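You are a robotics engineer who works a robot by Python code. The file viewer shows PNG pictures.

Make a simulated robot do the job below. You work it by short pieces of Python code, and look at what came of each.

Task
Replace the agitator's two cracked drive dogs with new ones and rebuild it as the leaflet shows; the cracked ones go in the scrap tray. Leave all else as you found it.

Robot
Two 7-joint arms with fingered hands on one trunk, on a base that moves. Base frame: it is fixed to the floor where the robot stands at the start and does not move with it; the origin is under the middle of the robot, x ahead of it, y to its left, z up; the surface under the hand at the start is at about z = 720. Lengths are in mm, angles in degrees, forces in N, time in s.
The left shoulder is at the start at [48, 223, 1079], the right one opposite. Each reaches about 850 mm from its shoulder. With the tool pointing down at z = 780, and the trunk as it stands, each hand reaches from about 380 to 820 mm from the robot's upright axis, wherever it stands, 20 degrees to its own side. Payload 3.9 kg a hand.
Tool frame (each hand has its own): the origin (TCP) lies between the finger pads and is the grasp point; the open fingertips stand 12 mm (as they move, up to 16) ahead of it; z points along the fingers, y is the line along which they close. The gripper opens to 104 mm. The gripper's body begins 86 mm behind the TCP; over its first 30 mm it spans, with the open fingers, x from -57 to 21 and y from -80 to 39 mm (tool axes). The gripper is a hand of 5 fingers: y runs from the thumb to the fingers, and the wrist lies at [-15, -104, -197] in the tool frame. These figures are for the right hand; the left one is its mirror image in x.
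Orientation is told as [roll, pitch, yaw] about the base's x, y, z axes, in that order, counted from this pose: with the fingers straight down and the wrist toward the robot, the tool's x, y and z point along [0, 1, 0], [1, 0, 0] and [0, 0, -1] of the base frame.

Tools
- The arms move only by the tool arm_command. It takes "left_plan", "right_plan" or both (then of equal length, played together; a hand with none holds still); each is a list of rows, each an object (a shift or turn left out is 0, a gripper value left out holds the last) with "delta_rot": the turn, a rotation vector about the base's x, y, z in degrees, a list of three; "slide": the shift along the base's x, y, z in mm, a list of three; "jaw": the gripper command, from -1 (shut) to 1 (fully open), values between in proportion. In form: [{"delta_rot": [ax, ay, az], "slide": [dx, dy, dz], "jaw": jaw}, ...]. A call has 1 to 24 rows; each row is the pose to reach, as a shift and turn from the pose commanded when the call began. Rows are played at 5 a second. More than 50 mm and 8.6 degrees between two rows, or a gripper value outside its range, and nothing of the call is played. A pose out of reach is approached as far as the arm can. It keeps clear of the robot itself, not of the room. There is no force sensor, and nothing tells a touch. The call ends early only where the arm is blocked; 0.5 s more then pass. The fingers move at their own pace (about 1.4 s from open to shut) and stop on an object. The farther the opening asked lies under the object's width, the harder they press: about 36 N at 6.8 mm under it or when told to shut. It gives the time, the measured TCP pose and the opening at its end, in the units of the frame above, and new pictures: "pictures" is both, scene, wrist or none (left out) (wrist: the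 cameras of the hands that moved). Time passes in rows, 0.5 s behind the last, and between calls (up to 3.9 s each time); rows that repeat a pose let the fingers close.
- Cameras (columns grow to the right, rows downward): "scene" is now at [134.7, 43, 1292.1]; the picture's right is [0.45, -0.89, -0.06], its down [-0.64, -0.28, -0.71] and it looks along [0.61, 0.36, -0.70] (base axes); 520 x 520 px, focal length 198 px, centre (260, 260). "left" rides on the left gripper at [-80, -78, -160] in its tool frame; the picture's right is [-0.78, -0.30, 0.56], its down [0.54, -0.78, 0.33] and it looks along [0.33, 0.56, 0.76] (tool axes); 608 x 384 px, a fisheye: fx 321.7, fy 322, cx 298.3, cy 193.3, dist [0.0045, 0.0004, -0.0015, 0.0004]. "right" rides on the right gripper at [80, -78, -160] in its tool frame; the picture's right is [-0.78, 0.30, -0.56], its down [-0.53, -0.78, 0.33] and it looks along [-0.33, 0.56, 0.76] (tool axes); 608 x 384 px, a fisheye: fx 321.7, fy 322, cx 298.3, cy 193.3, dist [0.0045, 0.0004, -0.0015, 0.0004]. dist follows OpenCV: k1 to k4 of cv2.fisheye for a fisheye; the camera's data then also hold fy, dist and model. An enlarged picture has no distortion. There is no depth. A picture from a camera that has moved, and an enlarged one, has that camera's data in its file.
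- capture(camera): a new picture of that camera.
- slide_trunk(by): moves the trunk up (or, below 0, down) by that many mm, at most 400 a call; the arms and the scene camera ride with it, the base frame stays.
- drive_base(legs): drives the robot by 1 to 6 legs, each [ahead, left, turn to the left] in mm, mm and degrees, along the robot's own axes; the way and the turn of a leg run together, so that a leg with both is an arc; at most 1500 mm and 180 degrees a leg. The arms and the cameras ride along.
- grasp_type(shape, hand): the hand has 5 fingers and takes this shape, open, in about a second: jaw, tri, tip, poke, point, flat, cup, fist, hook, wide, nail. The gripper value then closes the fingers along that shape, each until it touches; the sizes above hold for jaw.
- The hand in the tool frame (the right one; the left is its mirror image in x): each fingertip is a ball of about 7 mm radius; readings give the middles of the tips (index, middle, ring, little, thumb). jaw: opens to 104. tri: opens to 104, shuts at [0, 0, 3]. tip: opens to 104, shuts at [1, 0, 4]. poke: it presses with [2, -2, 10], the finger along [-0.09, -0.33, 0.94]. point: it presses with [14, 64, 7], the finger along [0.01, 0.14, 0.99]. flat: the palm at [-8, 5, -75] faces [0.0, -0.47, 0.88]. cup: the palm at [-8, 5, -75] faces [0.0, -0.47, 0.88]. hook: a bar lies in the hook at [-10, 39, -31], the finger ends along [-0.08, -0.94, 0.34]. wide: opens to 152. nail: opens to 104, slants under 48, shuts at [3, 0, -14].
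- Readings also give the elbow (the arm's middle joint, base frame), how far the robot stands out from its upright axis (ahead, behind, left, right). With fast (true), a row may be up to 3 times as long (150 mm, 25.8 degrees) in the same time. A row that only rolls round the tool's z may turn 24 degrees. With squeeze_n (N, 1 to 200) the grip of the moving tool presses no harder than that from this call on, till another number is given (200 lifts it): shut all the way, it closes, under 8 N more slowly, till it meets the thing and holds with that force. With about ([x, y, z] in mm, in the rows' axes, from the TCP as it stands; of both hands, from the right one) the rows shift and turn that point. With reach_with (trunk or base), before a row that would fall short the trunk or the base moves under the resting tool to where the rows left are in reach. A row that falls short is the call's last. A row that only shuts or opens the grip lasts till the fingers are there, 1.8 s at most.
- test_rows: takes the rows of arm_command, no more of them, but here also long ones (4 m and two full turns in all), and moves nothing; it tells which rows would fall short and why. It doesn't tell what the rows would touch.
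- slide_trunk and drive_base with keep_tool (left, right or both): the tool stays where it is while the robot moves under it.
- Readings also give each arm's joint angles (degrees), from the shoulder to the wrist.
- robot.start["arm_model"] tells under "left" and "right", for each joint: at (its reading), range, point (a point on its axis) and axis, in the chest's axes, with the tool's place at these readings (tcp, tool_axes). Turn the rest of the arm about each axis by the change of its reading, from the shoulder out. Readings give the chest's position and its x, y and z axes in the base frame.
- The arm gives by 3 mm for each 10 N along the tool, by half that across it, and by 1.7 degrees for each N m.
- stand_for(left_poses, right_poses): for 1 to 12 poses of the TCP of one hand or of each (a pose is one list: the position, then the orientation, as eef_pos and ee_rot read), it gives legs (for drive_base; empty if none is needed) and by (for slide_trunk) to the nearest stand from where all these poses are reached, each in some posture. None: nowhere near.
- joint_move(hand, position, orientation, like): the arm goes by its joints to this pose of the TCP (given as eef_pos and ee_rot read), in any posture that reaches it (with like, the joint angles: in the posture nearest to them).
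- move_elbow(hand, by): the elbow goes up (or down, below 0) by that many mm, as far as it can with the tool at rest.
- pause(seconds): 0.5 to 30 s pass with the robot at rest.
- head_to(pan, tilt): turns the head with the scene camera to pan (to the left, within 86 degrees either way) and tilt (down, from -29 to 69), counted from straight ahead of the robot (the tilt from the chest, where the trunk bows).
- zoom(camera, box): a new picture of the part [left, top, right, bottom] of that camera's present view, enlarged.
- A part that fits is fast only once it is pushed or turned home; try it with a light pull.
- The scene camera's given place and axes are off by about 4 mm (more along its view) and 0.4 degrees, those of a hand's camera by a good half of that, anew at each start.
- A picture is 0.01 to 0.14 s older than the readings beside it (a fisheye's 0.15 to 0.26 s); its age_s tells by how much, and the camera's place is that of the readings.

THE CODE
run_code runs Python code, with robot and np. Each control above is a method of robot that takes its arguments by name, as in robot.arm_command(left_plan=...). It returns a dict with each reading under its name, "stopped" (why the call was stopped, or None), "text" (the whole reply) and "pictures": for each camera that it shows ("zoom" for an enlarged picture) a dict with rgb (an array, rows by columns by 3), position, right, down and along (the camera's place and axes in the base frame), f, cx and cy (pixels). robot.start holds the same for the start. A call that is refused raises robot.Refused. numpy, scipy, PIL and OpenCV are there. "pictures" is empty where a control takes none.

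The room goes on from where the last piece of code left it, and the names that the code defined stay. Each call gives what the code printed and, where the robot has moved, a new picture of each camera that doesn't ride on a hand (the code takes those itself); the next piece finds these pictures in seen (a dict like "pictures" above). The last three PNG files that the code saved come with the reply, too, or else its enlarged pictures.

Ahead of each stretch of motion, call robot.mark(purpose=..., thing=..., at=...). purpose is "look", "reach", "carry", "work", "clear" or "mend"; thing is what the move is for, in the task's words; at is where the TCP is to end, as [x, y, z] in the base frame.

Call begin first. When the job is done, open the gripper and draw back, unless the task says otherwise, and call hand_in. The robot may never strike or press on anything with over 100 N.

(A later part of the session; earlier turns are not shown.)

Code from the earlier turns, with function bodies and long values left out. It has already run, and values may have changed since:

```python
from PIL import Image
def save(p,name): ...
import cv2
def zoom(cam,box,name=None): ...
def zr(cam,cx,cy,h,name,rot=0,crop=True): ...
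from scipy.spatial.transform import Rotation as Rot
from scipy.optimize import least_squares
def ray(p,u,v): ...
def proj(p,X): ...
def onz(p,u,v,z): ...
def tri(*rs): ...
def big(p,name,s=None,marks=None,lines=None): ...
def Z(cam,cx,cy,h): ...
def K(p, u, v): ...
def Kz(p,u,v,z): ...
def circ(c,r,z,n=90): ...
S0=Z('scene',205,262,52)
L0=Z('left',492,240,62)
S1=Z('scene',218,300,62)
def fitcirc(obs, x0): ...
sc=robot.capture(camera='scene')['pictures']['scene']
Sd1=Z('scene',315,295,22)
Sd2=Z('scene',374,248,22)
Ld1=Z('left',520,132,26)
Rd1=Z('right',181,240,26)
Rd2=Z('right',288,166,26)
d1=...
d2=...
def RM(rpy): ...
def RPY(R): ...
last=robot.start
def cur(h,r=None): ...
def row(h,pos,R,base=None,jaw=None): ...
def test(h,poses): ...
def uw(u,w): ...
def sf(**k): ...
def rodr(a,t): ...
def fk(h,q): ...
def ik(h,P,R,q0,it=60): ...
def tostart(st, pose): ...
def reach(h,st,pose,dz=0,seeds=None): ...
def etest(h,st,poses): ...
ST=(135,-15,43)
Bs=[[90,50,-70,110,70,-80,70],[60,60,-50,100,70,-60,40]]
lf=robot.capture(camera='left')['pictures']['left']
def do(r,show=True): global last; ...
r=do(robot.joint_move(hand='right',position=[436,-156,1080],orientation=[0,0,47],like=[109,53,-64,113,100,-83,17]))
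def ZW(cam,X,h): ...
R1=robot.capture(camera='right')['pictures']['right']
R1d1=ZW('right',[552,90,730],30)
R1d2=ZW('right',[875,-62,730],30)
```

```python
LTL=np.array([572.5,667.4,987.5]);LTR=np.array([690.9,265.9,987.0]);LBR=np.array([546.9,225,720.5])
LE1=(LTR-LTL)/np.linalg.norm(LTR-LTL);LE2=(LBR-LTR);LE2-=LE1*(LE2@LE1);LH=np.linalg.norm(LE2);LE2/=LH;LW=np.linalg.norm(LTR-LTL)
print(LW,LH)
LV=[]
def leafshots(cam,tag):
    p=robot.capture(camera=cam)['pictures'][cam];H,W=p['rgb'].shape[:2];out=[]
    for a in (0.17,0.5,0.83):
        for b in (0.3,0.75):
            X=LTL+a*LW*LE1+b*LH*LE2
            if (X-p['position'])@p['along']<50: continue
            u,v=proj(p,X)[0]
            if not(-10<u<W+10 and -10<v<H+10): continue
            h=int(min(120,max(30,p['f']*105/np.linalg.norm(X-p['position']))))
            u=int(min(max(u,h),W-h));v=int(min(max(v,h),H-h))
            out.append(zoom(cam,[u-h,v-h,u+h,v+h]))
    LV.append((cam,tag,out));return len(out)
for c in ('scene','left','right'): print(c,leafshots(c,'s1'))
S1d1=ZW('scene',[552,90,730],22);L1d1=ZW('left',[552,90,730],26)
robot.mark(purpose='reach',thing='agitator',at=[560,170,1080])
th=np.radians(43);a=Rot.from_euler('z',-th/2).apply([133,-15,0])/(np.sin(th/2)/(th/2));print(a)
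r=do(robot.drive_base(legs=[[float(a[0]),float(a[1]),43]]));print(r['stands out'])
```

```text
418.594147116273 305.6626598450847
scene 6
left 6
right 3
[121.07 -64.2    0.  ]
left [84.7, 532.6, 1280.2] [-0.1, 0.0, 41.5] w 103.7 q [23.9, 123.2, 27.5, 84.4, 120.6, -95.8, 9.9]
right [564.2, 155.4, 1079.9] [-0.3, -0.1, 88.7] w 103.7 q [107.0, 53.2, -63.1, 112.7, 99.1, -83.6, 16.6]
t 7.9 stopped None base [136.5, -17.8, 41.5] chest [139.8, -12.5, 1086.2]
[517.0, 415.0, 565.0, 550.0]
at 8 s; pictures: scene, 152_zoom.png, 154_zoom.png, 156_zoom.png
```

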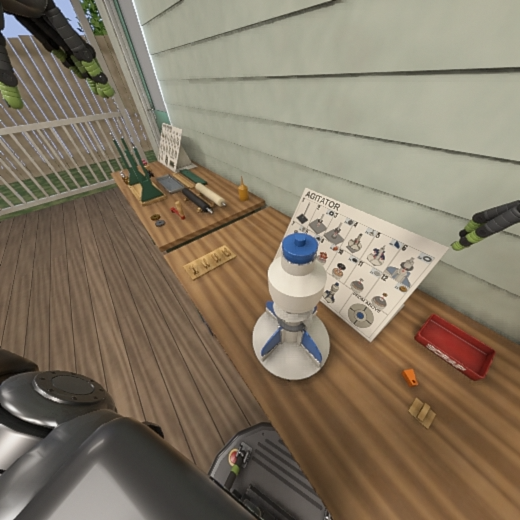

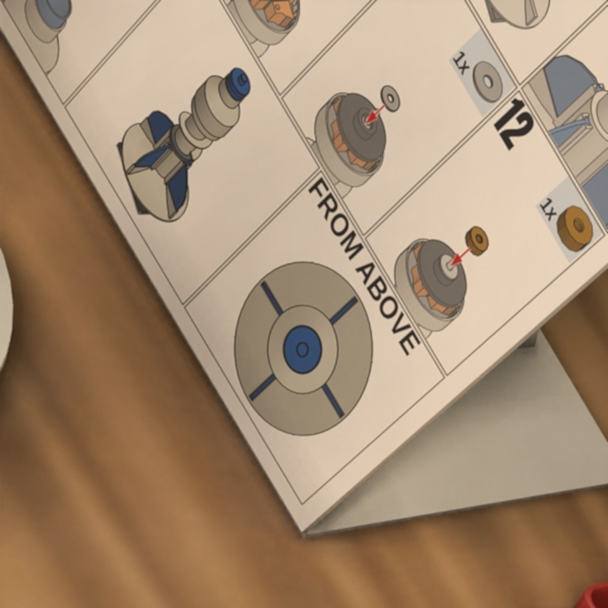

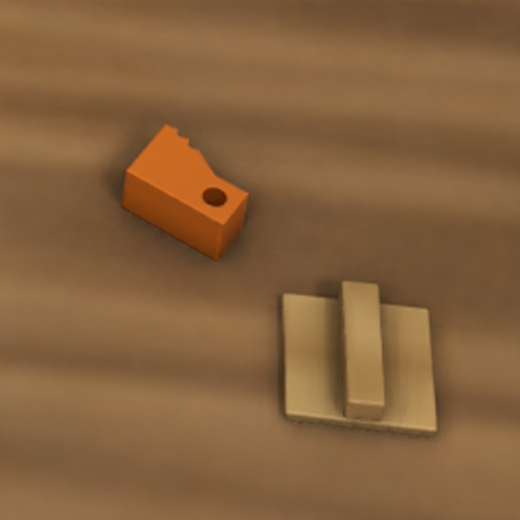

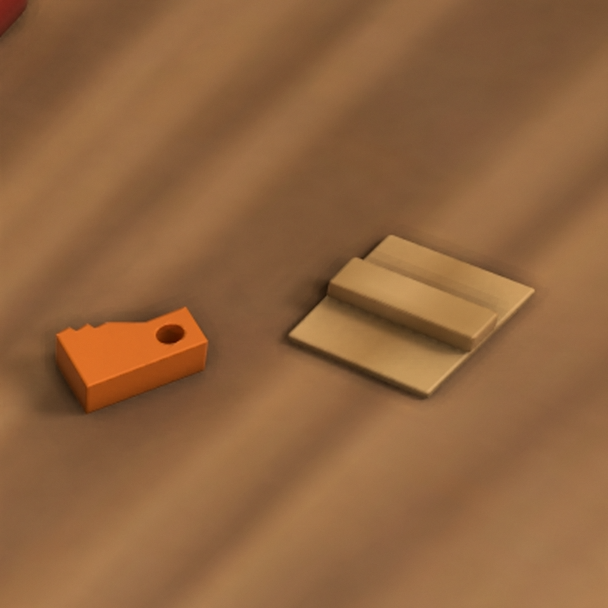

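```python
for c in ('scene','left','right'): print(c,leafshots(c,'s2'))
S2d1=ZW('scene',[552,90,730],36);big(S2d1,'a.png')
S2a=ZW('scene',[343,316,1035],48);big(S2a,'b.png')
R2=robot.capture(camera='right')['pictures']['right'];save(R2,'c.png')
R2a=ZW('right',[343,316,1035],80)
R2d1=ZW('right',[552,90,730],36)
print({k:v for k,v in S2a.items() if k!='rgb'})
```

```text
scene 6
left 6
right 6
{'position': array([ 205.7,  101.2, 1295.1]), 'right': array([ 0.93, -0.36, -0.06]), 'down': array([-0.29, -0.64, -0.71]), 'along': array([ 0.22,  0.68, -0.7 ]), 'f': 1073.1, 'cx': 65.0, 'cy': 232.9, 'age_s': 0.045}
at 8 s; pictures: a.png, b.png, c.png
```

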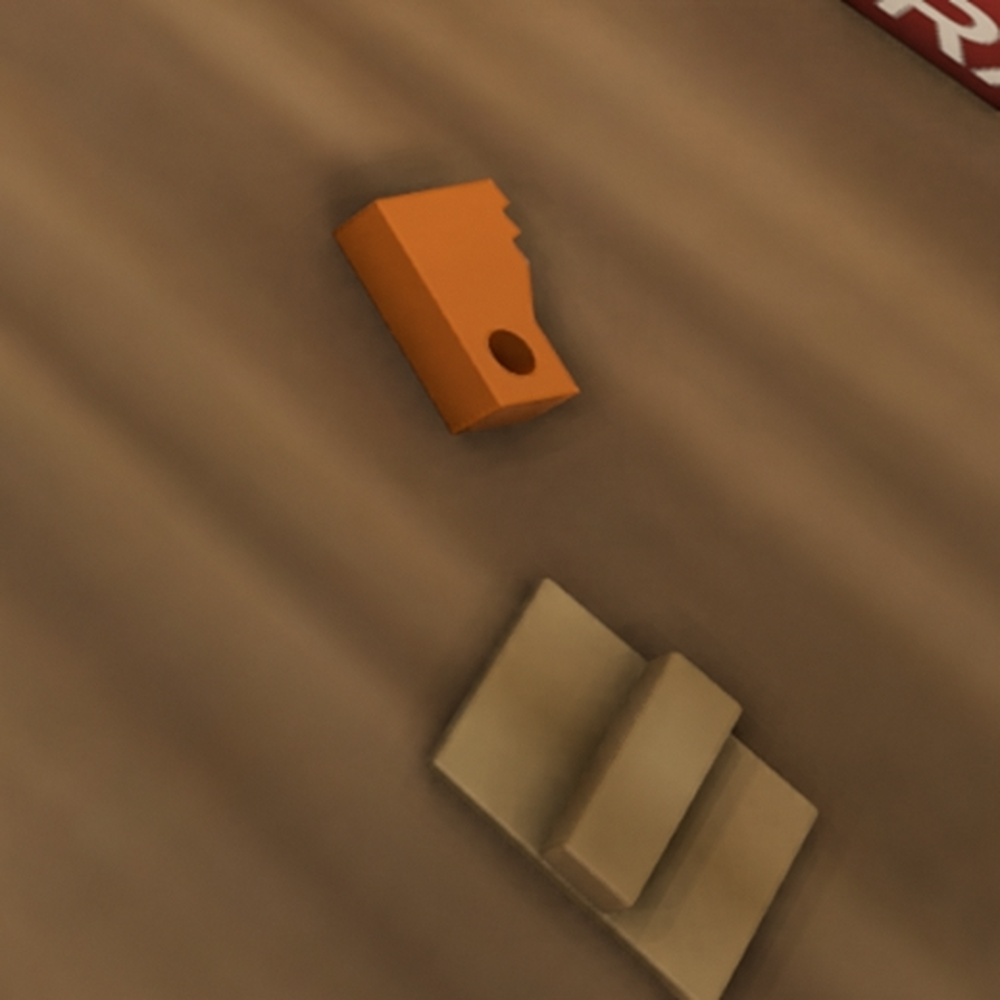

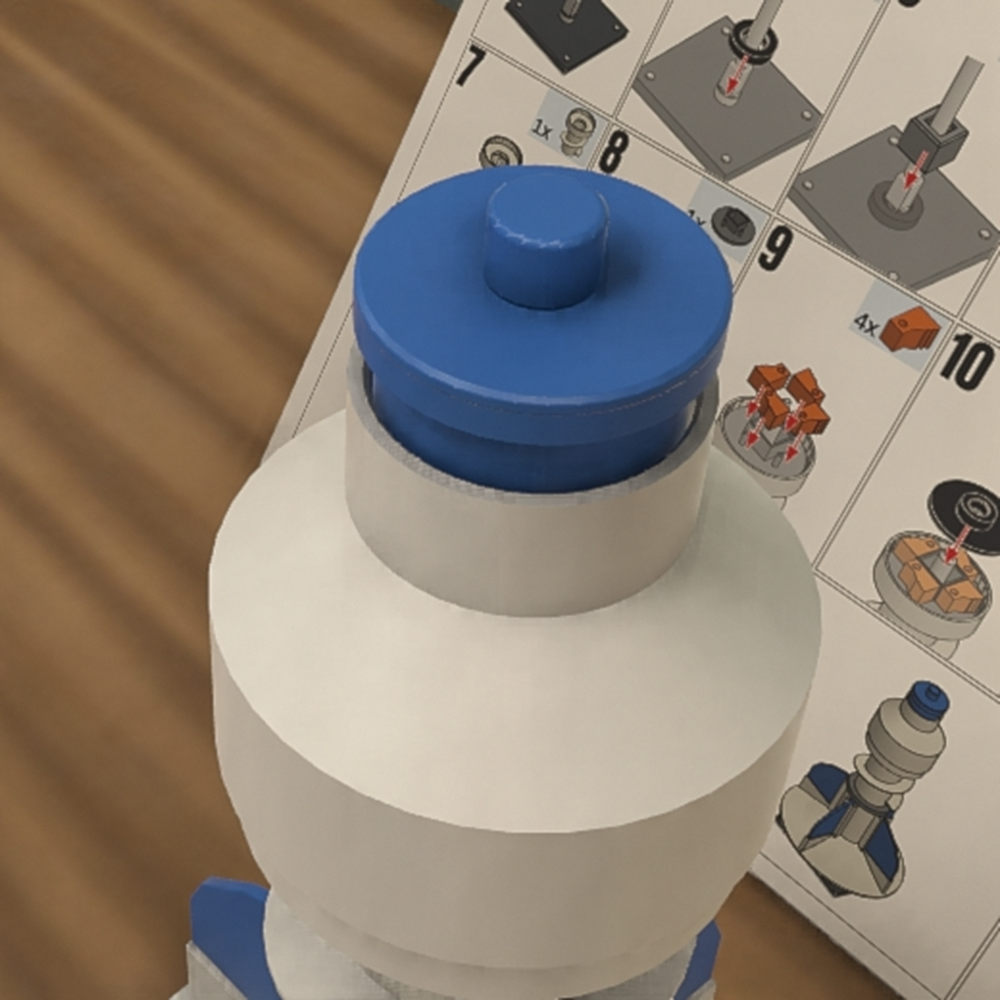

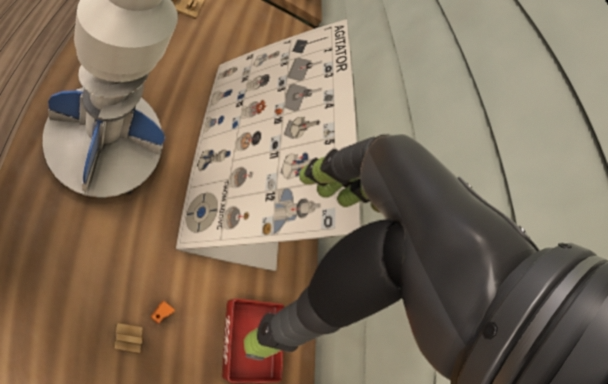

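```python
big(R2a,'a.png');big(R2d1,'b.png')
L2=robot.capture(camera='left')['pictures']['left'];save(L2,'c.png')
```

```text
at 8 s; pictures: a.png, b.png, c.png
```

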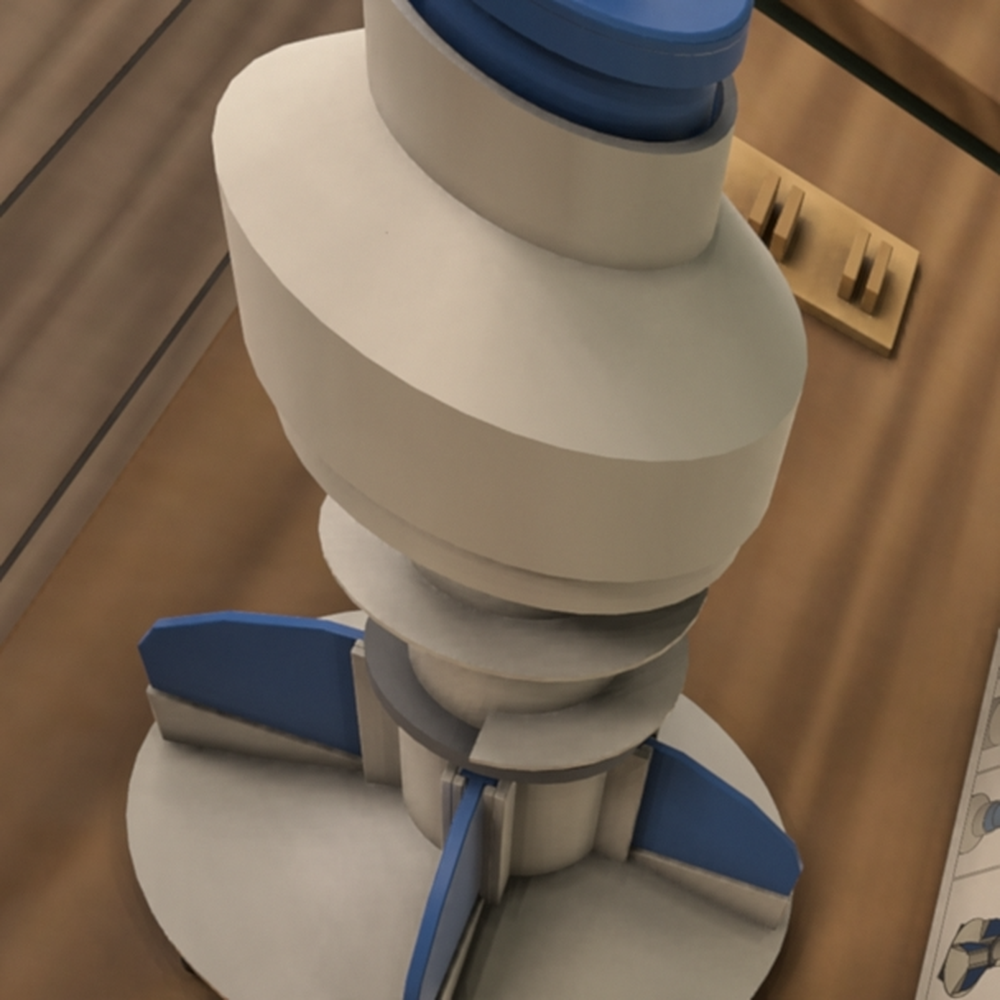

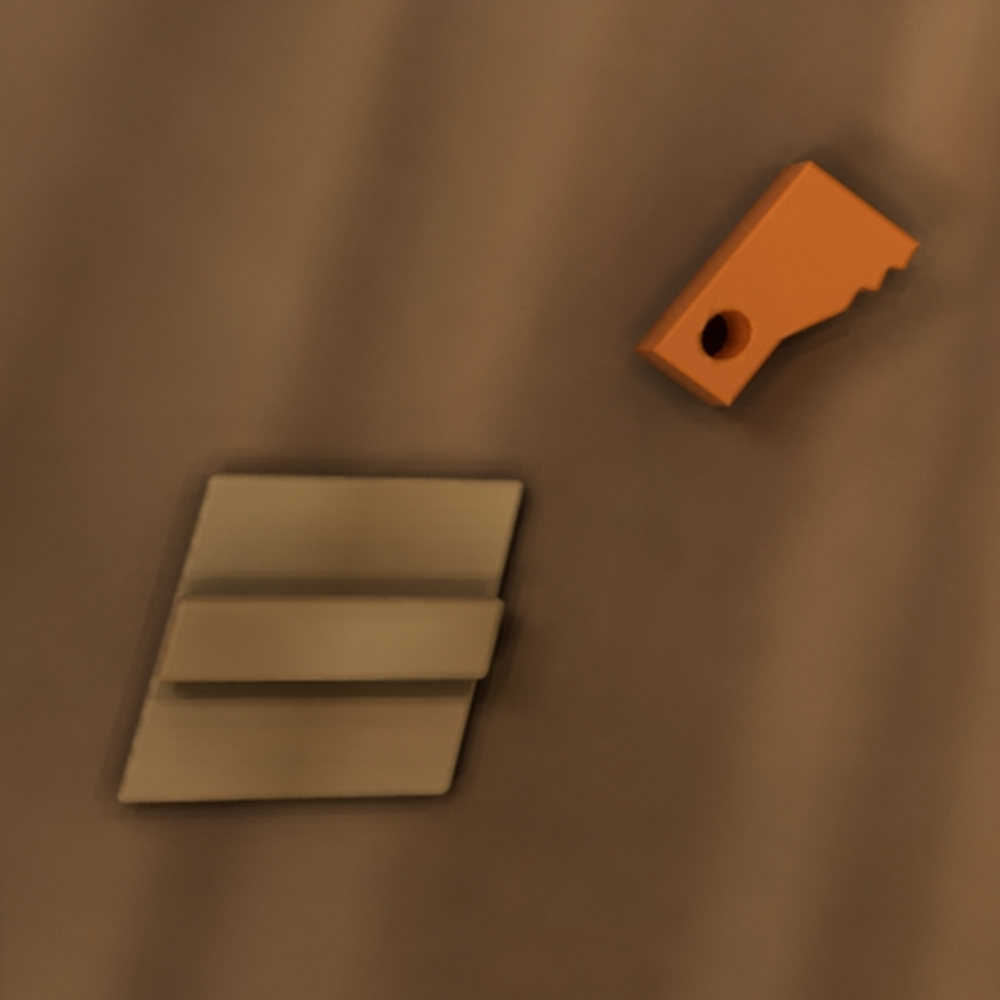

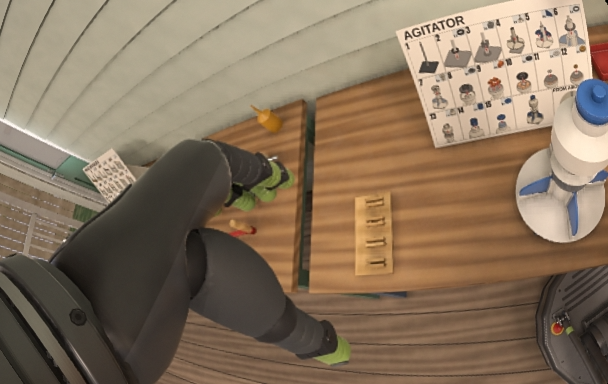

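```python
RES=0.35
ga,gb=np.meshgrid(np.arange(-10,LW+10,RES),np.arange(-10,LH+10,RES))
GX=LTL+ga[...,None]*LE1+gb[...,None]*LE2
def rectify(tiles):
    acc=np.zeros(ga.shape,np.float32);wt=np.zeros(ga.shape,np.float32)
    for p in tiles:
        uv=proj(p,GX.reshape(-1,3)).reshape(*ga.shape,2).astype(np.float32)
        g=cv2.cvtColor(p['rgb'],cv2.COLOR_RGB2GRAY).astype(np.float32);n=g.shape[0]
        im=cv2.remap(g,uv[...,0]-.5,uv[...,1]-.5,cv2.INTER_CUBIC)
        w=np.clip(np.minimum(np.minimum(uv[...,0],n-uv[...,0]),np.minimum(uv[...,1],n-uv[...,1]))-3,0,30)
        acc+=im*w;wt+=w
    im=acc/np.maximum(wt,1e-6)
    return im,wt>0
def hp(im): return cv2.GaussianBlur(im,(0,0),1.5)-cv2.GaussianBlur(im,(0,0),8)
REC=[rectify(t) for c,tag,t in LV]
ref=REC[1][0];refh=hp(ref)
m=np.zeros(ref.shape,np.uint8);m[70:-70,70:-70]=1;m&=REC[1][1].astype(np.uint8)
FP=cv2.goodFeaturesToTrack(cv2.GaussianBlur(ref,(0,0),2),140,0.03,45,mask=m,blockSize=15).reshape(-1,2).astype(int)
def match(rec,S=40,Hh=26):
    im,mask=rec;imh=hp(im);out={}
    for i,(x,y) in enumerate(FP):
        T=refh[y-Hh:y+Hh+1,x-Hh:x+Hh+1];Wn=imh[y-Hh-S:y+Hh+S+1,x-Hh-S:x+Hh+S+1]
        c=cv2.matchTemplate(Wn,T,cv2.TM_CCOEFF_NORMED);j,k=np.unravel_index(c.argmax(),c.shape)
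        if c[j,k]<0.85 or not(0<j<2*S and 0<k<2*S):continue
        dx=k-S+0.5*(c[j,k-1]-c[j,k+1])/(c[j,k-1]-2*c[j,k]+c[j,k+1]);dy=j-S+0.5*(c[j-1,k]-c[j+1,k])/(c[j-1,k]-2*c[j,k]+c[j+1,k])
        if not mask[int(y+dy)-Hh:int(y+dy)+Hh,int(x+dx)-Hh:int(x+dx)+Hh].all():continue
        out[i]=LTL+(-10+(x+dx)*RES)*LE1+(-10+(y+dy)*RES)*LE2
    return out
MT=[match(r) for r in REC]
for (c,tag,t),mm in zip(LV,MT):
    d=np.array([mm[i]-MT[1][i] for i in mm if i in MT[1]]);print(c,tag,len(mm),np.median(d,0),d.std(0))
Image.fromarray(np.clip(ref,0,255).astype(np.uint8)).save('a.png')
```

```text
scene s1 93 [ 1.91 -2.73  2.02] [0.1  0.37 0.21]
left s1 139 [0. 0. 0.] [0. 0. 0.]
right s1 37 [0.83 0.69 1.75] [0.1  0.66 0.21]
scene s2 99 [ 3.38 -5.21  3.28] [0.11 0.25 0.26]
left s2 134 [ 0.45 -1.91 -0.21] [0.2  0.21 0.25]
right s2 134 [ 1.53 -2.16  1.43] [0.38 1.34 0.16]
at 8 s; pictures: a.png
```

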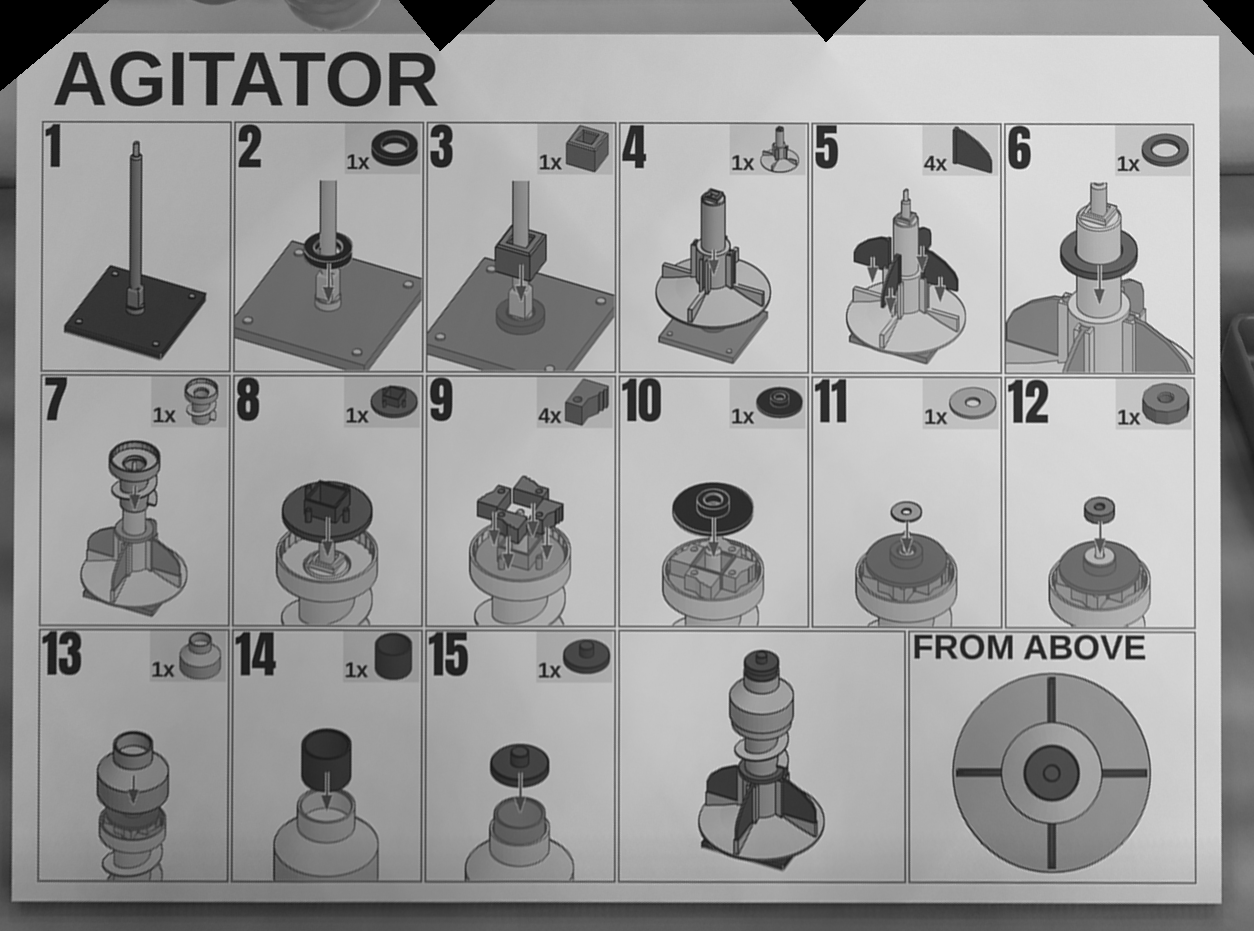

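```python
def camR(p): 
    R=np.c_[p['right'],p['down'],p['along']];u,s,vt=np.linalg.svd(R);return u@vt
VIEWS=[]  # dict(cam,stand,pos,R,obs{name:dir in cam})
def addview(cam,stand,p,obs):
    for V in VIEWS:
        if V['cam']==cam and np.allclose(V['pos'],p['position'],atol=0.05): V['obs'].update(obs);return
    VIEWS.append(dict(cam=cam,stand=stand,pos=np.array(p['position'],float),R=camR(p),obs=dict(obs)))
def dcam(p,X): d=camR(p).T@(X-p['position']);return d/np.linalg.norm(d)
def pcam(p,u,v): return camR(p).T@K(p,u,v)[1]
def addleaf(cam,stand,tiles,mm):
    addview(cam,stand,tiles[0],{('L',i):dcam(tiles[0],X) for i,X in mm.items()})
for (c,tag,t),mm in zip(LV,MT): addleaf(c,0 if tag=='s1' else 1,t,mm)
def addpts(cam,stand,p,pts): addview(cam,stand,p,{('P',k):pcam(p,*v) for k,v in pts.items()})
addpts('scene',0,Sd1,{k:v[0] for k,v in d1.items()});addpts('left',0,Ld1,{k:v[1] for k,v in d1.items()});addpts('right',0,Rd1,{k:v[2] for k,v in d1.items()})
addpts('scene',0,Sd2,{k+'2':v[0] for k,v in d2.items()});addpts('right',0,Rd2,{k+'2':v[1] for k,v in d2.items()})
addpts('scene',0,S0,{'knob':(314,91)});addpts('left',0,L0,{'knob':(382,286)});addpts('scene',1,S2a,{'knob':(547,207)})
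addpts('right',0,R1d1,{'A':(529,397),'B':(526,214),'C':(659,243),'D':(620,411),'H':(573,363),'Abot':(496,447),'r1':(571,618),'r2':(604,669),'r3':(381,761),'r4':(346,704),'p1':(501,560),'p2':(635,777),'p3':(412,872),'p4':(272,643)})
addpts('scene',1,S2d1,{'A':(499,407),'B':(378,201),'C':(492,179),'D':(580,391),'H':(512,352),'Abot':(455,434),'Bbot':(335,233),'r1':(675,651),'r2':(742,708),'r3':(632,906),'r4':(566,846),'p1':(547,577),'p2':(818,809),'p4':(434,762)})
addpts('right',1,R2d1,{'A':(657,350),'B':(810,161),'C':(920,244),'D':(729,405),'H':(726,334),'Abot':(636,349),'r1':(503,599),'r2':(486,678),'r3':(163,681),'r4':(184,600),'p1':(523,481),'p2':(449,793),'p3':(118,801),'p4':(211,476)})
CAMS=['scene','left','right']
def bundle(odo=True,vs=(0.3,0.05)):
    names=sorted({k for V in VIEWS for k in V['obs'] if k[0]=='P' and sum(k in W['obs'] for W in VIEWS)>1});ni={k:i for i,k in enumerate(names)}
    P0=np.array([tri(*[(V['pos'],V['R']@V['obs'][k]) for V in VIEWS if k in V['obs']])[0] for k in names])
    nV=len(VIEWS);AB=-10+FP*RES
    def unpack(x): return x[:18].reshape(3,6),x[18:21],x[21:30],x[30:30+6*nV].reshape(nV,6),x[30+6*nV:].reshape(-1,3)
    N=np.cross(LE1,LE2)
    # leaflet points: rays of the reference view cut with a free plane
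    Vr=[V for V in VIEWS if V['cam']=='left' and ('L',0) in V['obs']][0];ir=[i for i,V in enumerate(VIEWS) if V is Vr][0]
    Dr=np.array([dcam(LV[1][2][0],LTL+a*LE1+b*LE2) for a,b in AB])
    def pose(V,e,o,v):
        R=V['R']@Rot.from_rotvec(e[3:]+v[3:],degrees=True).as_matrix();p=V['pos']+V['R']@(e[:3]+v[:3])
        if V['stand']==0:
            Q=Rot.from_euler('z',o[2],degrees=True).as_matrix();R=Q@R;p=Q@p+[o[0],o[1],0]
        return p,R
    def res(x,rep=False):
        E,o,pl,ve,P=unpack(x);out=[]
        p,R=pose(Vr,E[1],o,ve[ir]);n=N+pl[1]*1e-3*LE1+pl[2]*1e-3*LE2;c=LTL+200*LE1+150*LE2+pl[0]*N
        D=Dr@R.T;LP=p+D*(((c-p)@n)/(D@n))[:,None]
        for V,v in zip(VIEWS,ve):
            p,R=pose(V,E[CAMS.index(V['cam'])],o,v)
            ks=[k for k in V['obs'] if k[0]=='L' or k in ni]
            if not ks: continue
            X=np.array([LP[k[1]] if k[0]=='L' else P[ni[k]] for k in ks]);d=(X-p)@R;d/=np.linalg.norm(d,axis=1)[:,None]
            e=(d-np.array([V['obs'][k] for k in ks]))/np.array([0.0004 if k[0]=='L' else 0.0005 for k in ks])[:,None]
            out.append(e.ravel())
            if rep: print(V['cam'],V['stand'],len(ks),'rms',np.sqrt((e**2).mean()).round(2),'view err',v)
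        out+=[(E/np.array([[3,3,4,.3,.3,.3],[1.7,1.7,2.4,.18,.18,.18],[1.7,1.7,2.4,.18,.18,.18]])).ravel(),o/(np.array([3,3,.3]) if odo else 1e-3),pl[3:],(ve/np.array([vs[0]]*3+[vs[1]]*3)).ravel()]
        return np.concatenate(out)
    s=least_squares(res,np.r_[np.zeros(30+6*nV),P0.ravel()],loss='soft_l1',f_scale=2.0,x_scale='jac')
    E,o,pl,ve,P=unpack(s.x);res(s.x,True)
    cov=np.linalg.pinv(s.jac.T@s.jac);sd=np.sqrt(np.diag(cov))
    print('cost',s.cost,'\nE',E,'\nsd',sd[:18].reshape(3,6),'\nodo',o,sd[18:21],'plane',pl[:3])
    return E,o,{k[1]:P[i] for k,i in ni.items()}
E,o,PT=bundle(True)
for k,v in PT.items():print(k,v)
E_,o_,PT_=bundle(False)
```

```text
scene 0 93 rms 0.14 view err [ 0.04  0.01 -0.04 -0.01 -0.01 -0.02]
left 0 139 rms 0.01 view err [-0.07  0.16  0.02  0.    0.01 -0.02]
right 0 51 rms 0.22 view err [-0.09  0.09  0.08 -0.01 -0.02  0.01]
scene 1 114 rms 0.16 view err [-0.07  0.14  0.19  0.02  0.02  0.01]
left 1 134 rms 0.22 view err [ 0.14 -0.08 -0.09  0.    0.    0.02]
right 1 148 rms 0.22 view err [-0.   -0.08  0.03  0.01 -0.01 -0.04]
scene 0 22 rms 0.35 view err [ 0.05 -0.13 -0.12 -0.01 -0.02  0.  ]
left 0 16 rms 0.34 view err [-0.07 -0.12  0.06  0.   -0.01 -0.  ]
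right 0 21 rms 0.29 view err [ 0.07 -0.01 -0.13 -0.    0.05  0.03]
cost 46.79028585843531 
E [[ 1.17  1.48  4.5   0.2  -0.22 -0.1 ]
 [-0.26 -1.48 -0.39  0.09 -0.02 -0.06]
 [-0.53  0.08 -1.09 -0.02  0.22 -0.02]] 
sd [[1.08 1.3  1.46 0.06 0.09 0.08]
 [1.27 1.28 1.52 0.08 0.06 0.09]
 [1.11 1.08 1.39 0.07 0.07 0.08]] 
odo [ 0.19  0.33 -0.08] [0.85 1.08 0.04] plane [ 0.72  4.76 11.52]
A [557.25 105.51 737.16]
A2 [889.85 -50.25 739.34]
Abot [557.04 105.43 720.63]
B [564.02 136.42 738.39]
B2 [876.57 -78.73 738.94]
Bbot [563.97 136.3  720.94]
C [584.9  131.6  738.36]
C2 [855.77 -69.07 740.52]
D [570.34 102.29 738.27]
D2 [878.63 -44.52 738.26]
Dbot2 [876.68 -44.34 722.9 ]
H [565.11 110.7  738.26]
H2 [880.6  -53.15 739.54]
knob [ 344.36  314.77 1097.42]
p1 [551.46  84.67 723.74]
p2 [563.2   46.87 723.81]
p3 [525.5   35.18 723.68]
p4 [513.83  72.97 723.56]
r1 [555.86  70.31 732.73]
r2 [558.7   61.19 732.99]
r3 [521.72  49.54 732.34]
r4 [518.5   58.59 732.62]
scene 0 93 rms 0.14 view err [ 0.04 -0.01  0.02 -0.    0.    0.  ]
left 0 139 rms 0.01 view err [-0.08  0.13  0.05  0.02  0.01  0.  ]
right 0 51 rms 0.22 view err [-0.11  0.1   0.08 -0.03 -0.02  0.03]
scene 1 114 rms 0.17 view err [-0.09  0.18  0.17  0.02  0.   -0.01]
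left 1 134 rms 0.23 view err [ 0.12 -0.04 -0.09 -0.02 -0.   -0.  ]
right 1 148 rms 0.22 view err [ 0.02 -0.11  0.05  0.03 -0.01 -0.07]
scene 0 22 rms 0.36 view err [ 0.06 -0.16 -0.16 -0.01 -0.01  0.01]
left 0 16 rms 0.34 view err [-0.07 -0.14  0.05  0.01 -0.01 -0.  ]
right 0 21 rms 0.29 view err [ 0.07  0.   -0.14 -0.01  0.05  0.03]
cost 48.51709585478776 
E [[ 0.98  1.24  5.03  0.19 -0.2  -0.08]
 [-0.74 -1.63  0.32  0.11  0.01 -0.03]
 [-0.5  -0.21 -0.68 -0.03  0.21  0.  ]] 
sd [[0.54 1.09 1.06 0.06 0.07 0.07]
 [0.97 0.78 1.17 0.07 0.06 0.07]
 [0.89 0.84 1.22 0.06 0.07 0.07]] 
odo [ 0. -0. -0.] [0. 0. 0.] plane [ 0.82  4.58 11.76]
at 8 s; pictures: none, as the robot has not moved
```

```python
ECAL=E_.copy();PT=PT_
_zoom0=zoom
def zoom(cam,box,name=None):
    p=_zoom0(cam,box,name);p['cam']=cam;return p
for p,c in ((S0,'scene'),(S1,'scene'),(L0,'left'),(S2a,'scene'),(R2a,'right'),(S2d1,'scene'),(R2d1,'right'),(R1d1,'right'),(Sd2,'scene'),(Rd2,'right')): p['cam']=c
def C(p):
    e=ECAL[CAMS.index(p['cam'])];R=camR(p);q=dict(p)
    q['position']=p['position']+R@e[:3];R=R@Rot.from_rotvec(e[3:],degrees=True).as_matrix()
    q['right'],q['down'],q['along']=R.T;return q
def cap(cam):
    p=robot.capture(camera=cam)['pictures'][cam];p['cam']=cam;return p
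cS0,cL0,cS2,cR2=C(S0),C(L0),C(S2a),C(R2a)
def fc(name,obs,x0,fixc=None):
    def res(x):
        out=[]
        for p,pts in obs:
            for u,v in pts:
                uv=proj(p,circ(x[:2] if fixc is None else fixc,x[3],x[2],1441))*1000/p['rgb'].shape[1]
                d=np.hypot(uv[:,0]-u,uv[:,1]-v);i=min(d.argmin(),1439);t=uv[i+1]-uv[i];t/=np.linalg.norm(t)
                out.append(t[0]*(v-uv[i,1])-t[1]*(u-uv[i,0]))
        return out
    s=least_squares(res,x0,diff_step=1e-5);print(name,s.x,'maxres px',np.abs(s.fun).max().round(1));return s.x
sh=fc('shoulder',[(cS0,[(187,480),(280,585),(370,597),(480,580),(600,515),(665,440),(590,278)]),(cL0,[(135,380),(640,272),(705,425),(600,590),(440,632),(300,603),(200,530)]),(cS2,[(209,590),(300,750),(420,813),(550,833),(700,793),(790,710),(821,620)]),(cR2,[(213,140),(300,320),(450,405),(660,461),(770,438),(807,370),(300,42)])],[343,316,1014,53])
nb=fc('neck base',[(cS0,[(280,400),(375,425),(480,397),(540,335)]),(cL0,[(300,465),(410,498),(510,470)]),(cS2,[(360,535),(450,600),(550,617),(660,580)]),(cR2,[(400,150),(500,225),(640,269),(705,250)])],[343,316,1035,30])
nt=fc('neck top',[(cS0,[(240,305),(320,326),(440,296),(505,232)]),(cS2,[(350,410),(430,478),(550,504),(670,475),(712,430)]),(cR2,[(440,55),(550,123),(660,154),(725,135)]),(cL0,[(300,443),(400,476),(500,448)])],[343,316,1058,30])
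lb=fc('lid bottom',[(cS0,[(225,258),(300,273),(400,254),(470,205)]),(cS2,[(380,378),(460,428),(550,444),(660,422),(710,378)]),(cR2,[(500,20),(600,71),(690,88),(735,68)])],[343,316,1077,29])
cb=fc('cover bottom',[(cS0,[(320,705),(410,723),(550,690),(660,610)]),(cS2,[(300,895),(420,955),(520,968),(650,940)]),(cR2,[(350,485),(480,553),(600,582),(700,570)])],[343,316,975,53])
rb=fc('ring bottom',[(cS0,[(360,742),(440,757),(570,727),(670,655)]),(cR2,[(400,550),(500,597),(600,614),(690,596)])],[343,316,955,53])
print(PT['knob'])
```

```text
shoulder [ 344.73  315.54 1012.91   53.49] maxres px 12.2
neck base [ 344.8   314.92 1038.61   29.91] maxres px 4.3
neck top [ 344.7   315.13 1063.8    29.66] maxres px 5.1
lid bottom [ 344.74  315.55 1075.66   28.84] maxres px 2.8
cover bottom [344.67 316.72 976.25  56.29] maxres px 7.0
ring bottom [344.86 316.54 956.59  50.68] maxres px 1.6
[ 344.3   315.23 1097.19]
at 8 s; pictures: none, as the robot has not moved
```

```python
from scipy.ndimage import map_coordinates
def grad(p,sg=1.0):
    g=cv2.GaussianBlur(p['rgb'].astype(np.float32),(0,0),sg);return g
def edgepts(p,X,T,rng,thr=6,g=None):
    # X: 3D points, T: 3D tangents ; returns idx, found uv, normals
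    g=grad(p) if g is None else g
    uv=proj(p,X);t=proj(p,X+0.01*T)-uv;t/=np.linalg.norm(t,axis=1)[:,None];n=np.c_[-t[:,1],t[:,0]]
    s=np.arange(-rng,rng+.01,.25);H,W=g.shape[:2]
    Q=uv[:,None,:]+s[None,:,None]*n[:,None,:]
    ok=(Q[...,0].min(1)>1)&(Q[...,0].max(1)<W-1)&(Q[...,1].min(1)>1)&(Q[...,1].max(1)<H-1)
    pr=0
    for dt in (-2,0,2):
        pr=pr+np.stack([map_coordinates(g[...,c],[Q[...,1]-.5+dt*t[:,1:2],Q[...,0]-.5+dt*t[:,0:1]],order=1,mode='nearest') for c in range(3)],-1)/3
    d=np.linalg.norm(np.gradient(pr,axis=1),axis=2)*4
    j=d.argmax(1);ok&=(d.max(1)>thr)&(j>1)&(j<len(s)-2)
    return np.where(ok)[0],uv+s[j][:,None]*n,n
def arcs(p,c,kind):
    b=np.degrees(np.arctan2(p['position'][1]-c[1],p['position'][0]-c[0]))
    if kind=='near': return np.radians(b+np.arange(-75,76,3))
    if kind=='far': return np.radians(b+np.arange(105,256,3))
    if kind=='all': return np.radians(b+np.arange(0,360,3))
    return np.radians(b+np.concatenate([np.arange(a0,a1+.1,3) for a0,a1 in kind]))
def efit(name,views,x0,free=(0,1,2,3),rngs=(6,4,2.5),thr=3,verbose=True):
    x=np.array(x0,float);free=list(free);G=[grad(p) for p,k in views]
    def pts(x,a): return np.c_[x[0]+x[3]*np.cos(a),x[1]+x[3]*np.sin(a),np.full(len(a),x[2])]
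    for rng in rngs:
        D=[]
        for (p,k),g in zip(views,G):
            a=arcs(p,x,k);i,uv,n=edgepts(p,pts(x,a),np.c_[-np.sin(a),np.cos(a),0*a],rng,thr,g);D.append((p,a[i],uv[i],n[i]))
        def res(y):
            xx=x.copy();xx[free]=y
            return np.concatenate([((proj(p,pts(xx,a))-uv)*n).sum(1) for p,a,uv,n in D if len(a)])
        s=least_squares(res,x[free],loss='cauchy',f_scale=0.7);x[free]=s.x
    if verbose: print(name,x,'n',[len(d[1]) for d in D],'med px',np.median(np.abs(s.fun)).round(2))
    return x
V4=[cS0,cL0,cS2,cR2]
sh=efit('shoulder',[(p,[(-110,110)]) for p in V4],sh)
nb=efit('neckbase',[(p,'near') for p in V4],nb)
nt=efit('necktop',[(p,'near') for p in V4],nt,rngs=(4,2.5,2))
lb=efit('lidbot',[(p,'near') for p in V4],lb,rngs=(4,2.5,2))
lt=efit('lidtop far',[(p,'far') for p in V4[:3]],[344.7,315.4,1084.5,28.5])
cb=efit('coverbot',[(p,'near') for p in (cS0,cS2,cR2)],[344.7,315.4,973.5,53.5],free=(2,),thr=1.5)
rb=efit('ringbot',[(p,'near') for p in (cS0,cR2)],rb,thr=1.5)
Ls=[circ(x[:2],x[3],x[2]) for x in (sh,nb,nt,lb,lt,cb,rb)]
big(cS2,'a.png',lines=Ls);big(cR2,'b.png',lines=Ls)
```

```text
shoulder [ 344.61  315.34 1013.38   53.66] n [73, 74, 72, 63] med px 0.3
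neckbase [ 344.77  315.63 1037.72   29.63] n [51, 42, 49, 51] med px 0.34
necktop [ 344.65  315.3  1063.71   29.77] n [49, 51, 51, 40] med px 0.25
lidbot [ 344.66  315.4  1075.85   29.14] n [50, 34, 47, 32] med px 0.31
lidtop far [ 344.55  315.14 1084.25   28.35] n [32, 51, 51] med px 0.32
coverbot [344.7  315.4  973.08  53.5 ] n [47, 40, 46] med px 0.27
ringbot [344.79 315.84 955.72  50.1 ] n [51, 51] med px 0.01
at 8 s; pictures: a.png, b.png
```

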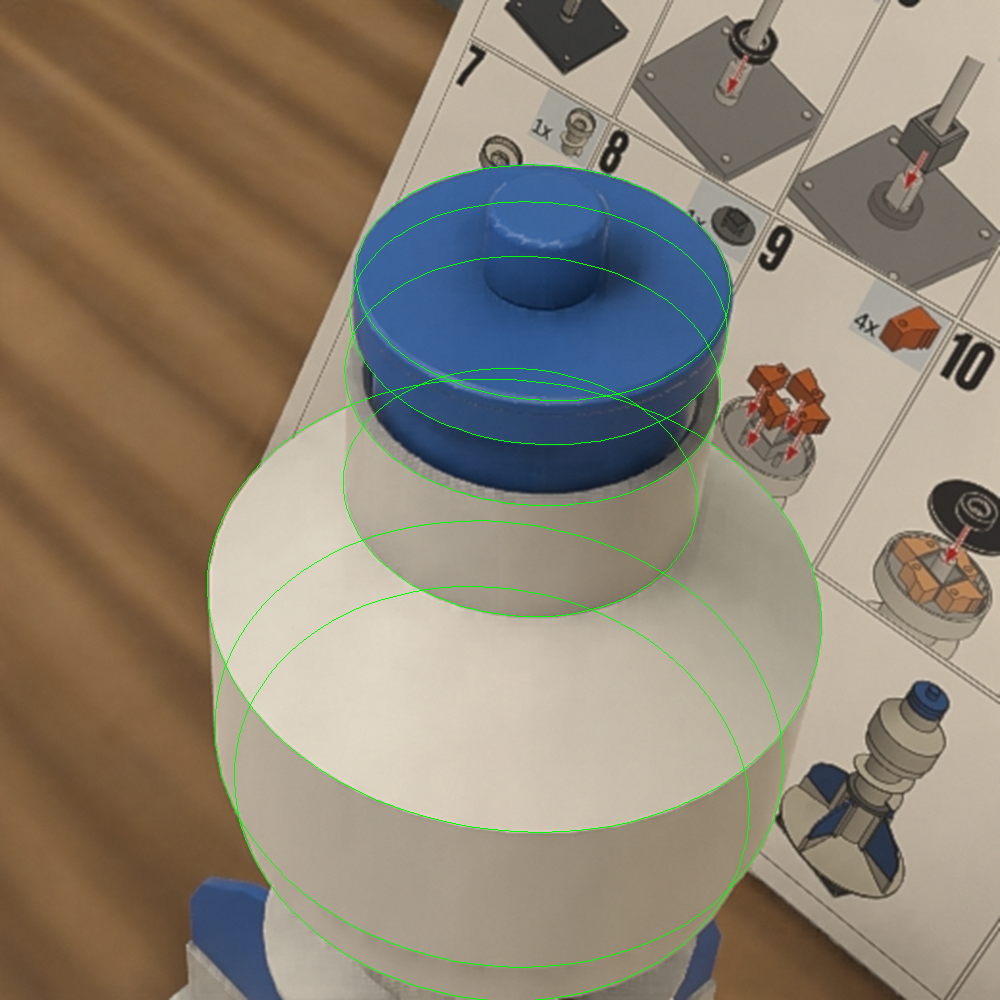

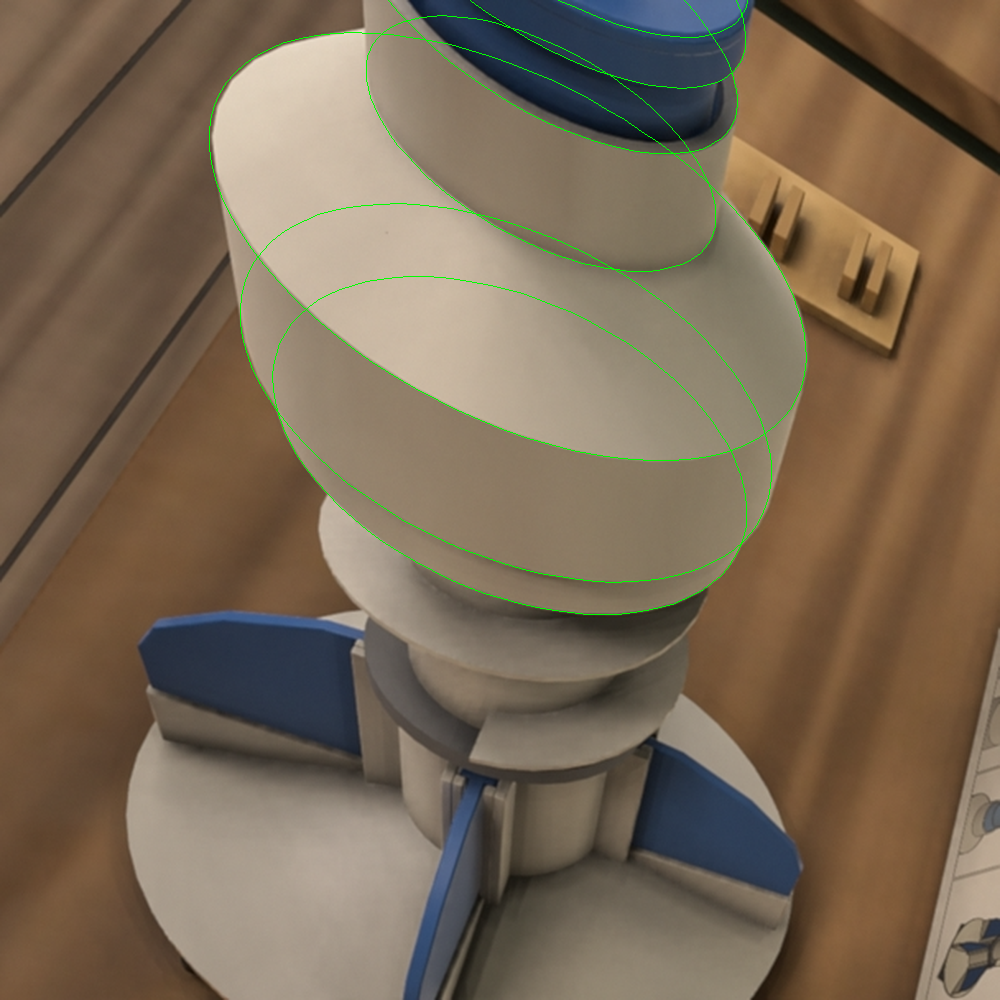

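```python
AX=np.array([344.7,315.4]);ZT=720.5
def J(w): return float(np.clip(w/52-1,-1,1))
JAW={'left':1.0,'right':1.0}
def mkpath(h,wps,v=42,w=7.5,v0=12,v1=6,acc=14,blend=50,base=None):
    """wps: list of dict(p=,R= or yaw=,jaw=,v=max step on the leg to it,b=blend at it). Returns list of (p,R,jaw)."""
    p0,Rc=base or cur(h);Ps=[p0];Rs=[Rc];Js=[JAW[h]];Vs=[];Bl=[0]
    for q in wps:
        Ps.append(np.array(q['p'],float));Rs.append(q['R'] if 'R' in q else RM([0,0,q['yaw']]) if 'yaw' in q else Rs[-1]);Js.append(q.get('jaw',Js[-1]));Vs.append(q.get('v',v));Bl.append(q.get('b',blend))
    # state vector: position, unwrapped rpy, jaw
    A=np.degrees(np.unwrap(np.radians([RPY(R) for R in Rs]),axis=0))
    X=np.c_[np.array(Ps),A,Js];k=v/w
    def ln(a,b): return max(np.linalg.norm(b[:3]-a[:3]),k*np.linalg.norm(b[3:6]-a[3:6]),1e-6)
    L=[ln(X[i],X[i+1]) for i in range(len(X)-1)];pts=[X[0]];vm=[Vs[0]];a=X[0]
    for i in range(1,len(X)):
        if i<len(X)-1 and Bl[i]>0:
            b=min(Bl[i],L[i-1]*(0.95 if i==1 else .5),L[i]*(0.95 if i==len(X)-2 else .5))
            s=X[i]+(X[i-1]-X[i])*b/L[i-1];e=X[i]+(X[i+1]-X[i])*b/L[i]
        else: s=e=X[i]
        for t in np.linspace(0,1,60)[1:]: pts.append(a+(s-a)*t);vm.append(Vs[i-1])
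        if s is not e:
            for t in np.linspace(0,1,40)[1:]: pts.append((1-t)**2*s+2*t*(1-t)*X[i]+t*t*e);vm.append(max(Vs[i-1],Vs[i]))
        a=e
    pts=np.array(pts);ds=np.array([ln(pts[i],pts[i+1]) for i in range(len(pts)-1)]);vv=np.array(vm,float)
    vv[0]=min(vv[0],v0);vv[-1]=min(vv[-1],v1)
    for i in range(1,len(vv)): vv[i]=min(vv[i],np.sqrt(vv[i-1]**2+2*acc*ds[i-1]))
    for i in range(len(vv)-2,-1,-1): vv[i]=min(vv[i],np.sqrt(vv[i+1]**2+2*acc*ds[i]))
    T=np.r_[0,np.cumsum(ds/((vv[1:]+vv[:-1])/2))];n=max(1,int(np.ceil(T[-1])))
    out=np.array([np.interp(np.arange(1,n+1)*T[-1]/n,T,pts[:,j]) for j in range(7)]).T
    return [(o[:3],RM(o[3:6]),o[6]) for o in out]
def rows_of(h,path,base=None):
    base=base or cur(h);return [row(h,p,R,base,np.clip(j,-1,1)) for p,R,j in path]
def brief(h,r=None):
    r=r or last
    print(h,r[h+'_eef_pos'],r[h+'_ee_rot'],'w',r[h+'_gripper_width'],'q',r[h+'_joint angles'],'t',r['clock'],'stopped',r['stopped'])
def play(h,path,check=True,**kw):
    base=cur(h)
    for i in range(0,len(path),24):
        seg=path[i:i+24];rows=rows_of(h,seg,base)
        if check:
            t=robot.test_rows(**{h+'_plan':rows})['text']
            if not t.startswith('every row'): print('NOT PLAYED:',t);return None
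        r=do(robot.arm_command(**{h+'_plan':rows},**kw),False);JAW[h]=seg[-1][2];base=(seg[-1][0],seg[-1][1])
        if r['stopped']: print(r['text']);break
    brief(h);print('  rows',len(path),'err',cur(h)[0]-path[-1][0],Rot.from_matrix(cur(h)[1]@path[-1][1].T).as_rotvec(degrees=True));return r
def go(h,wps,squeeze=None,**kw):
    k={} if squeeze is None else {'squeeze_n':squeeze}
    return play(h,mkpath(h,wps,**kw),**k)
def grip(h,jaw,squeeze=None,n=1):
    k={} if squeeze is None else {'squeeze_n':squeeze}
    r=do(robot.arm_command(**{h+'_plan':[{'jaw':float(jaw)}]*n},**k),False);JAW[h]=jaw;brief(h);print('  tips',r[h+'_fingertips']);return r
def tcp_for(X,yaw,off): return np.array(X,float)-RM([0,0,yaw])@np.array(off,float)
YL=25
pk=tcp_for([*AX,1093.3],YL,[2,0,3.5]);print(pk)
robot.mark(purpose='reach',thing='lid',at=pk.tolist())
r=do(robot.grasp_type(shape='tri',hand='left'),False);print(r['left_fingertips'],r['left_gripper_width'])
r=go('left',[dict(p=pk+[-20,15,90],yaw=YL,jaw=J(48)),dict(p=pk+[0,0,28])])
print(r['left_fingertips'])
La=cap('left');save(La,'a.png')
La=ZW('left',[*AX,1097],80);big(C(La),'b.png',lines=Ls[:5])
```

```text
[ 345.55  313.59 1096.8 ]
[[-9.3, 58.5, 2.7], [8.6, 58.8, 4.5], [25.4, -8.3, -50.5], [37.0, -8.8, -55.4], [0.3, -60.4, 1.8]] 101.9
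left [344.2, 312.1, 1127.4] [0.1, -0.1, 25.3] w 48.4 q [-10.7, 140.5, 59.5, 121.3, 114.6, -62.6, 56.4] t 12.5 stopped None
  rows 12 err [-1.35 -1.49  2.6 ] [ 0.13 -0.05  0.3 ]
[[-8.4, 31.6, 3.9], [9.5, 31.1, 4.4], [25.4, -7.1, -55.6], [36.2, -8.0, -60.5], [-0.2, -32.4, 3.1]]
at 12 s; pictures: scene, a.png, b.png
```

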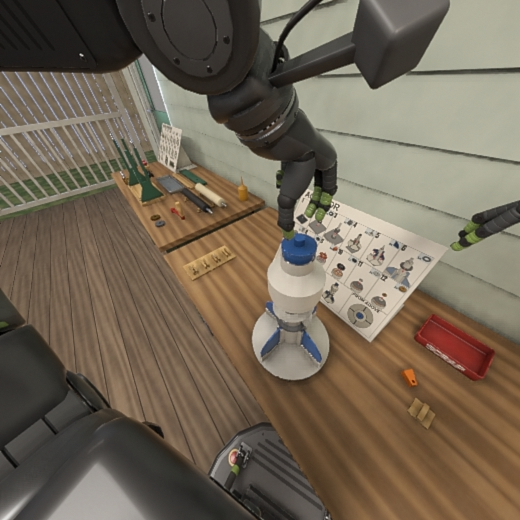

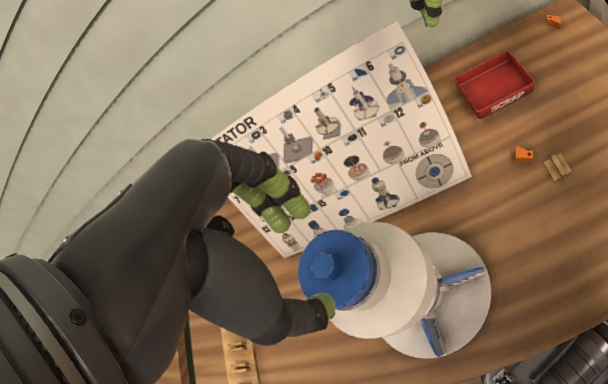

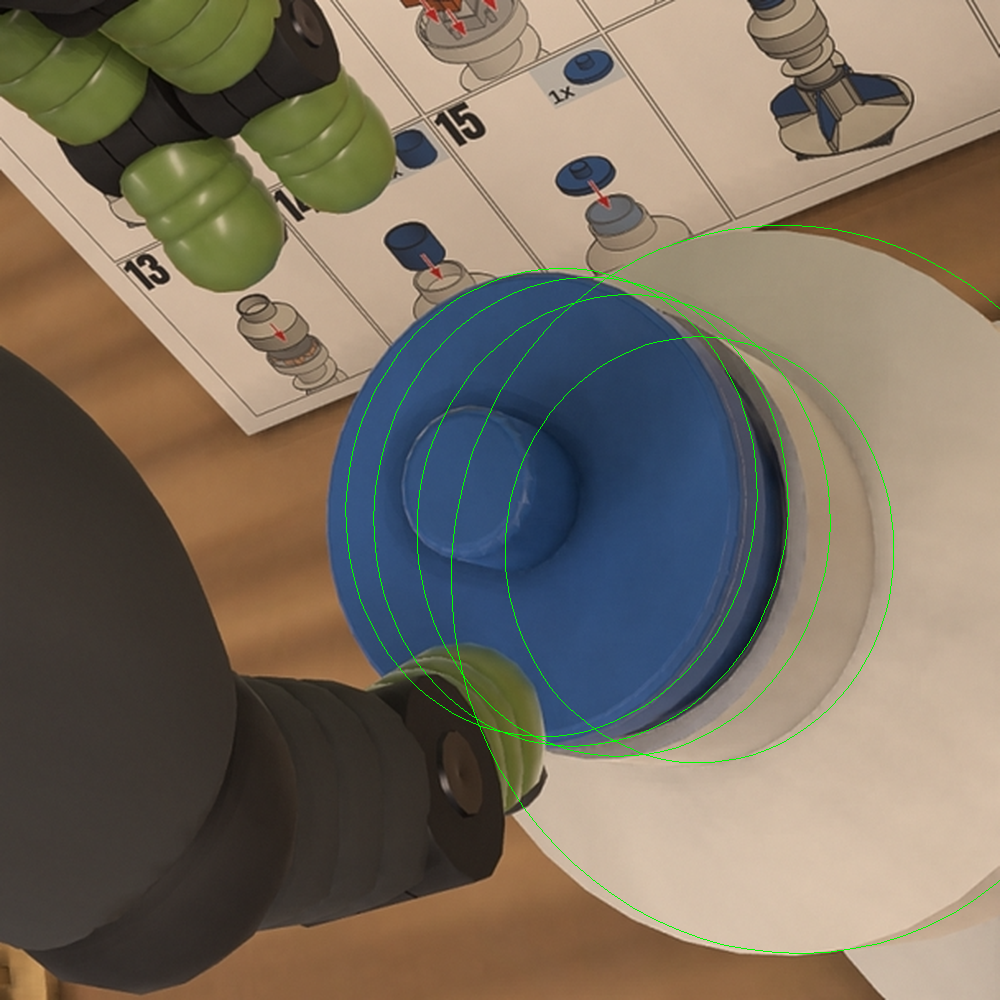

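```python
r=robot.capture(camera='left');print(r['text'][:1500]);print(r.keys())
Lb=ZW('left',[*AX,1097],80);print(La['position'],Lb['position'],La['along'],Lb['along'])
big(C(Lb),'b.png',lines=Ls[:5])
r=robot.test_rows(left_plan=[{}]);print(r.keys(),r['text'])
```

```text
taken
dict_keys(['stopped', 'text', 'taken', 'pictures'])
[ 308.9  207.6 1284.5] [ 308.9  207.6 1284.5] [ 0.36  0.54 -0.76] [ 0.36  0.54 -0.76]
dict_keys(['stopped', 'text', 'every row is in reach', 'left fingertips at the last pose, as now bent (base frame)', 'pictures']) every row is in reach
left fingertips at the last pose, as now bent (base frame): [[378.0, 318.0, 1121.0], [370.0, 334.0, 1121.0], [329.0, 332.0, 1181.0], [323.0, 342.0, 1186.0], [317.0, 299.0, 1122.0]]
at 12 s; pictures: scene, b.png
```

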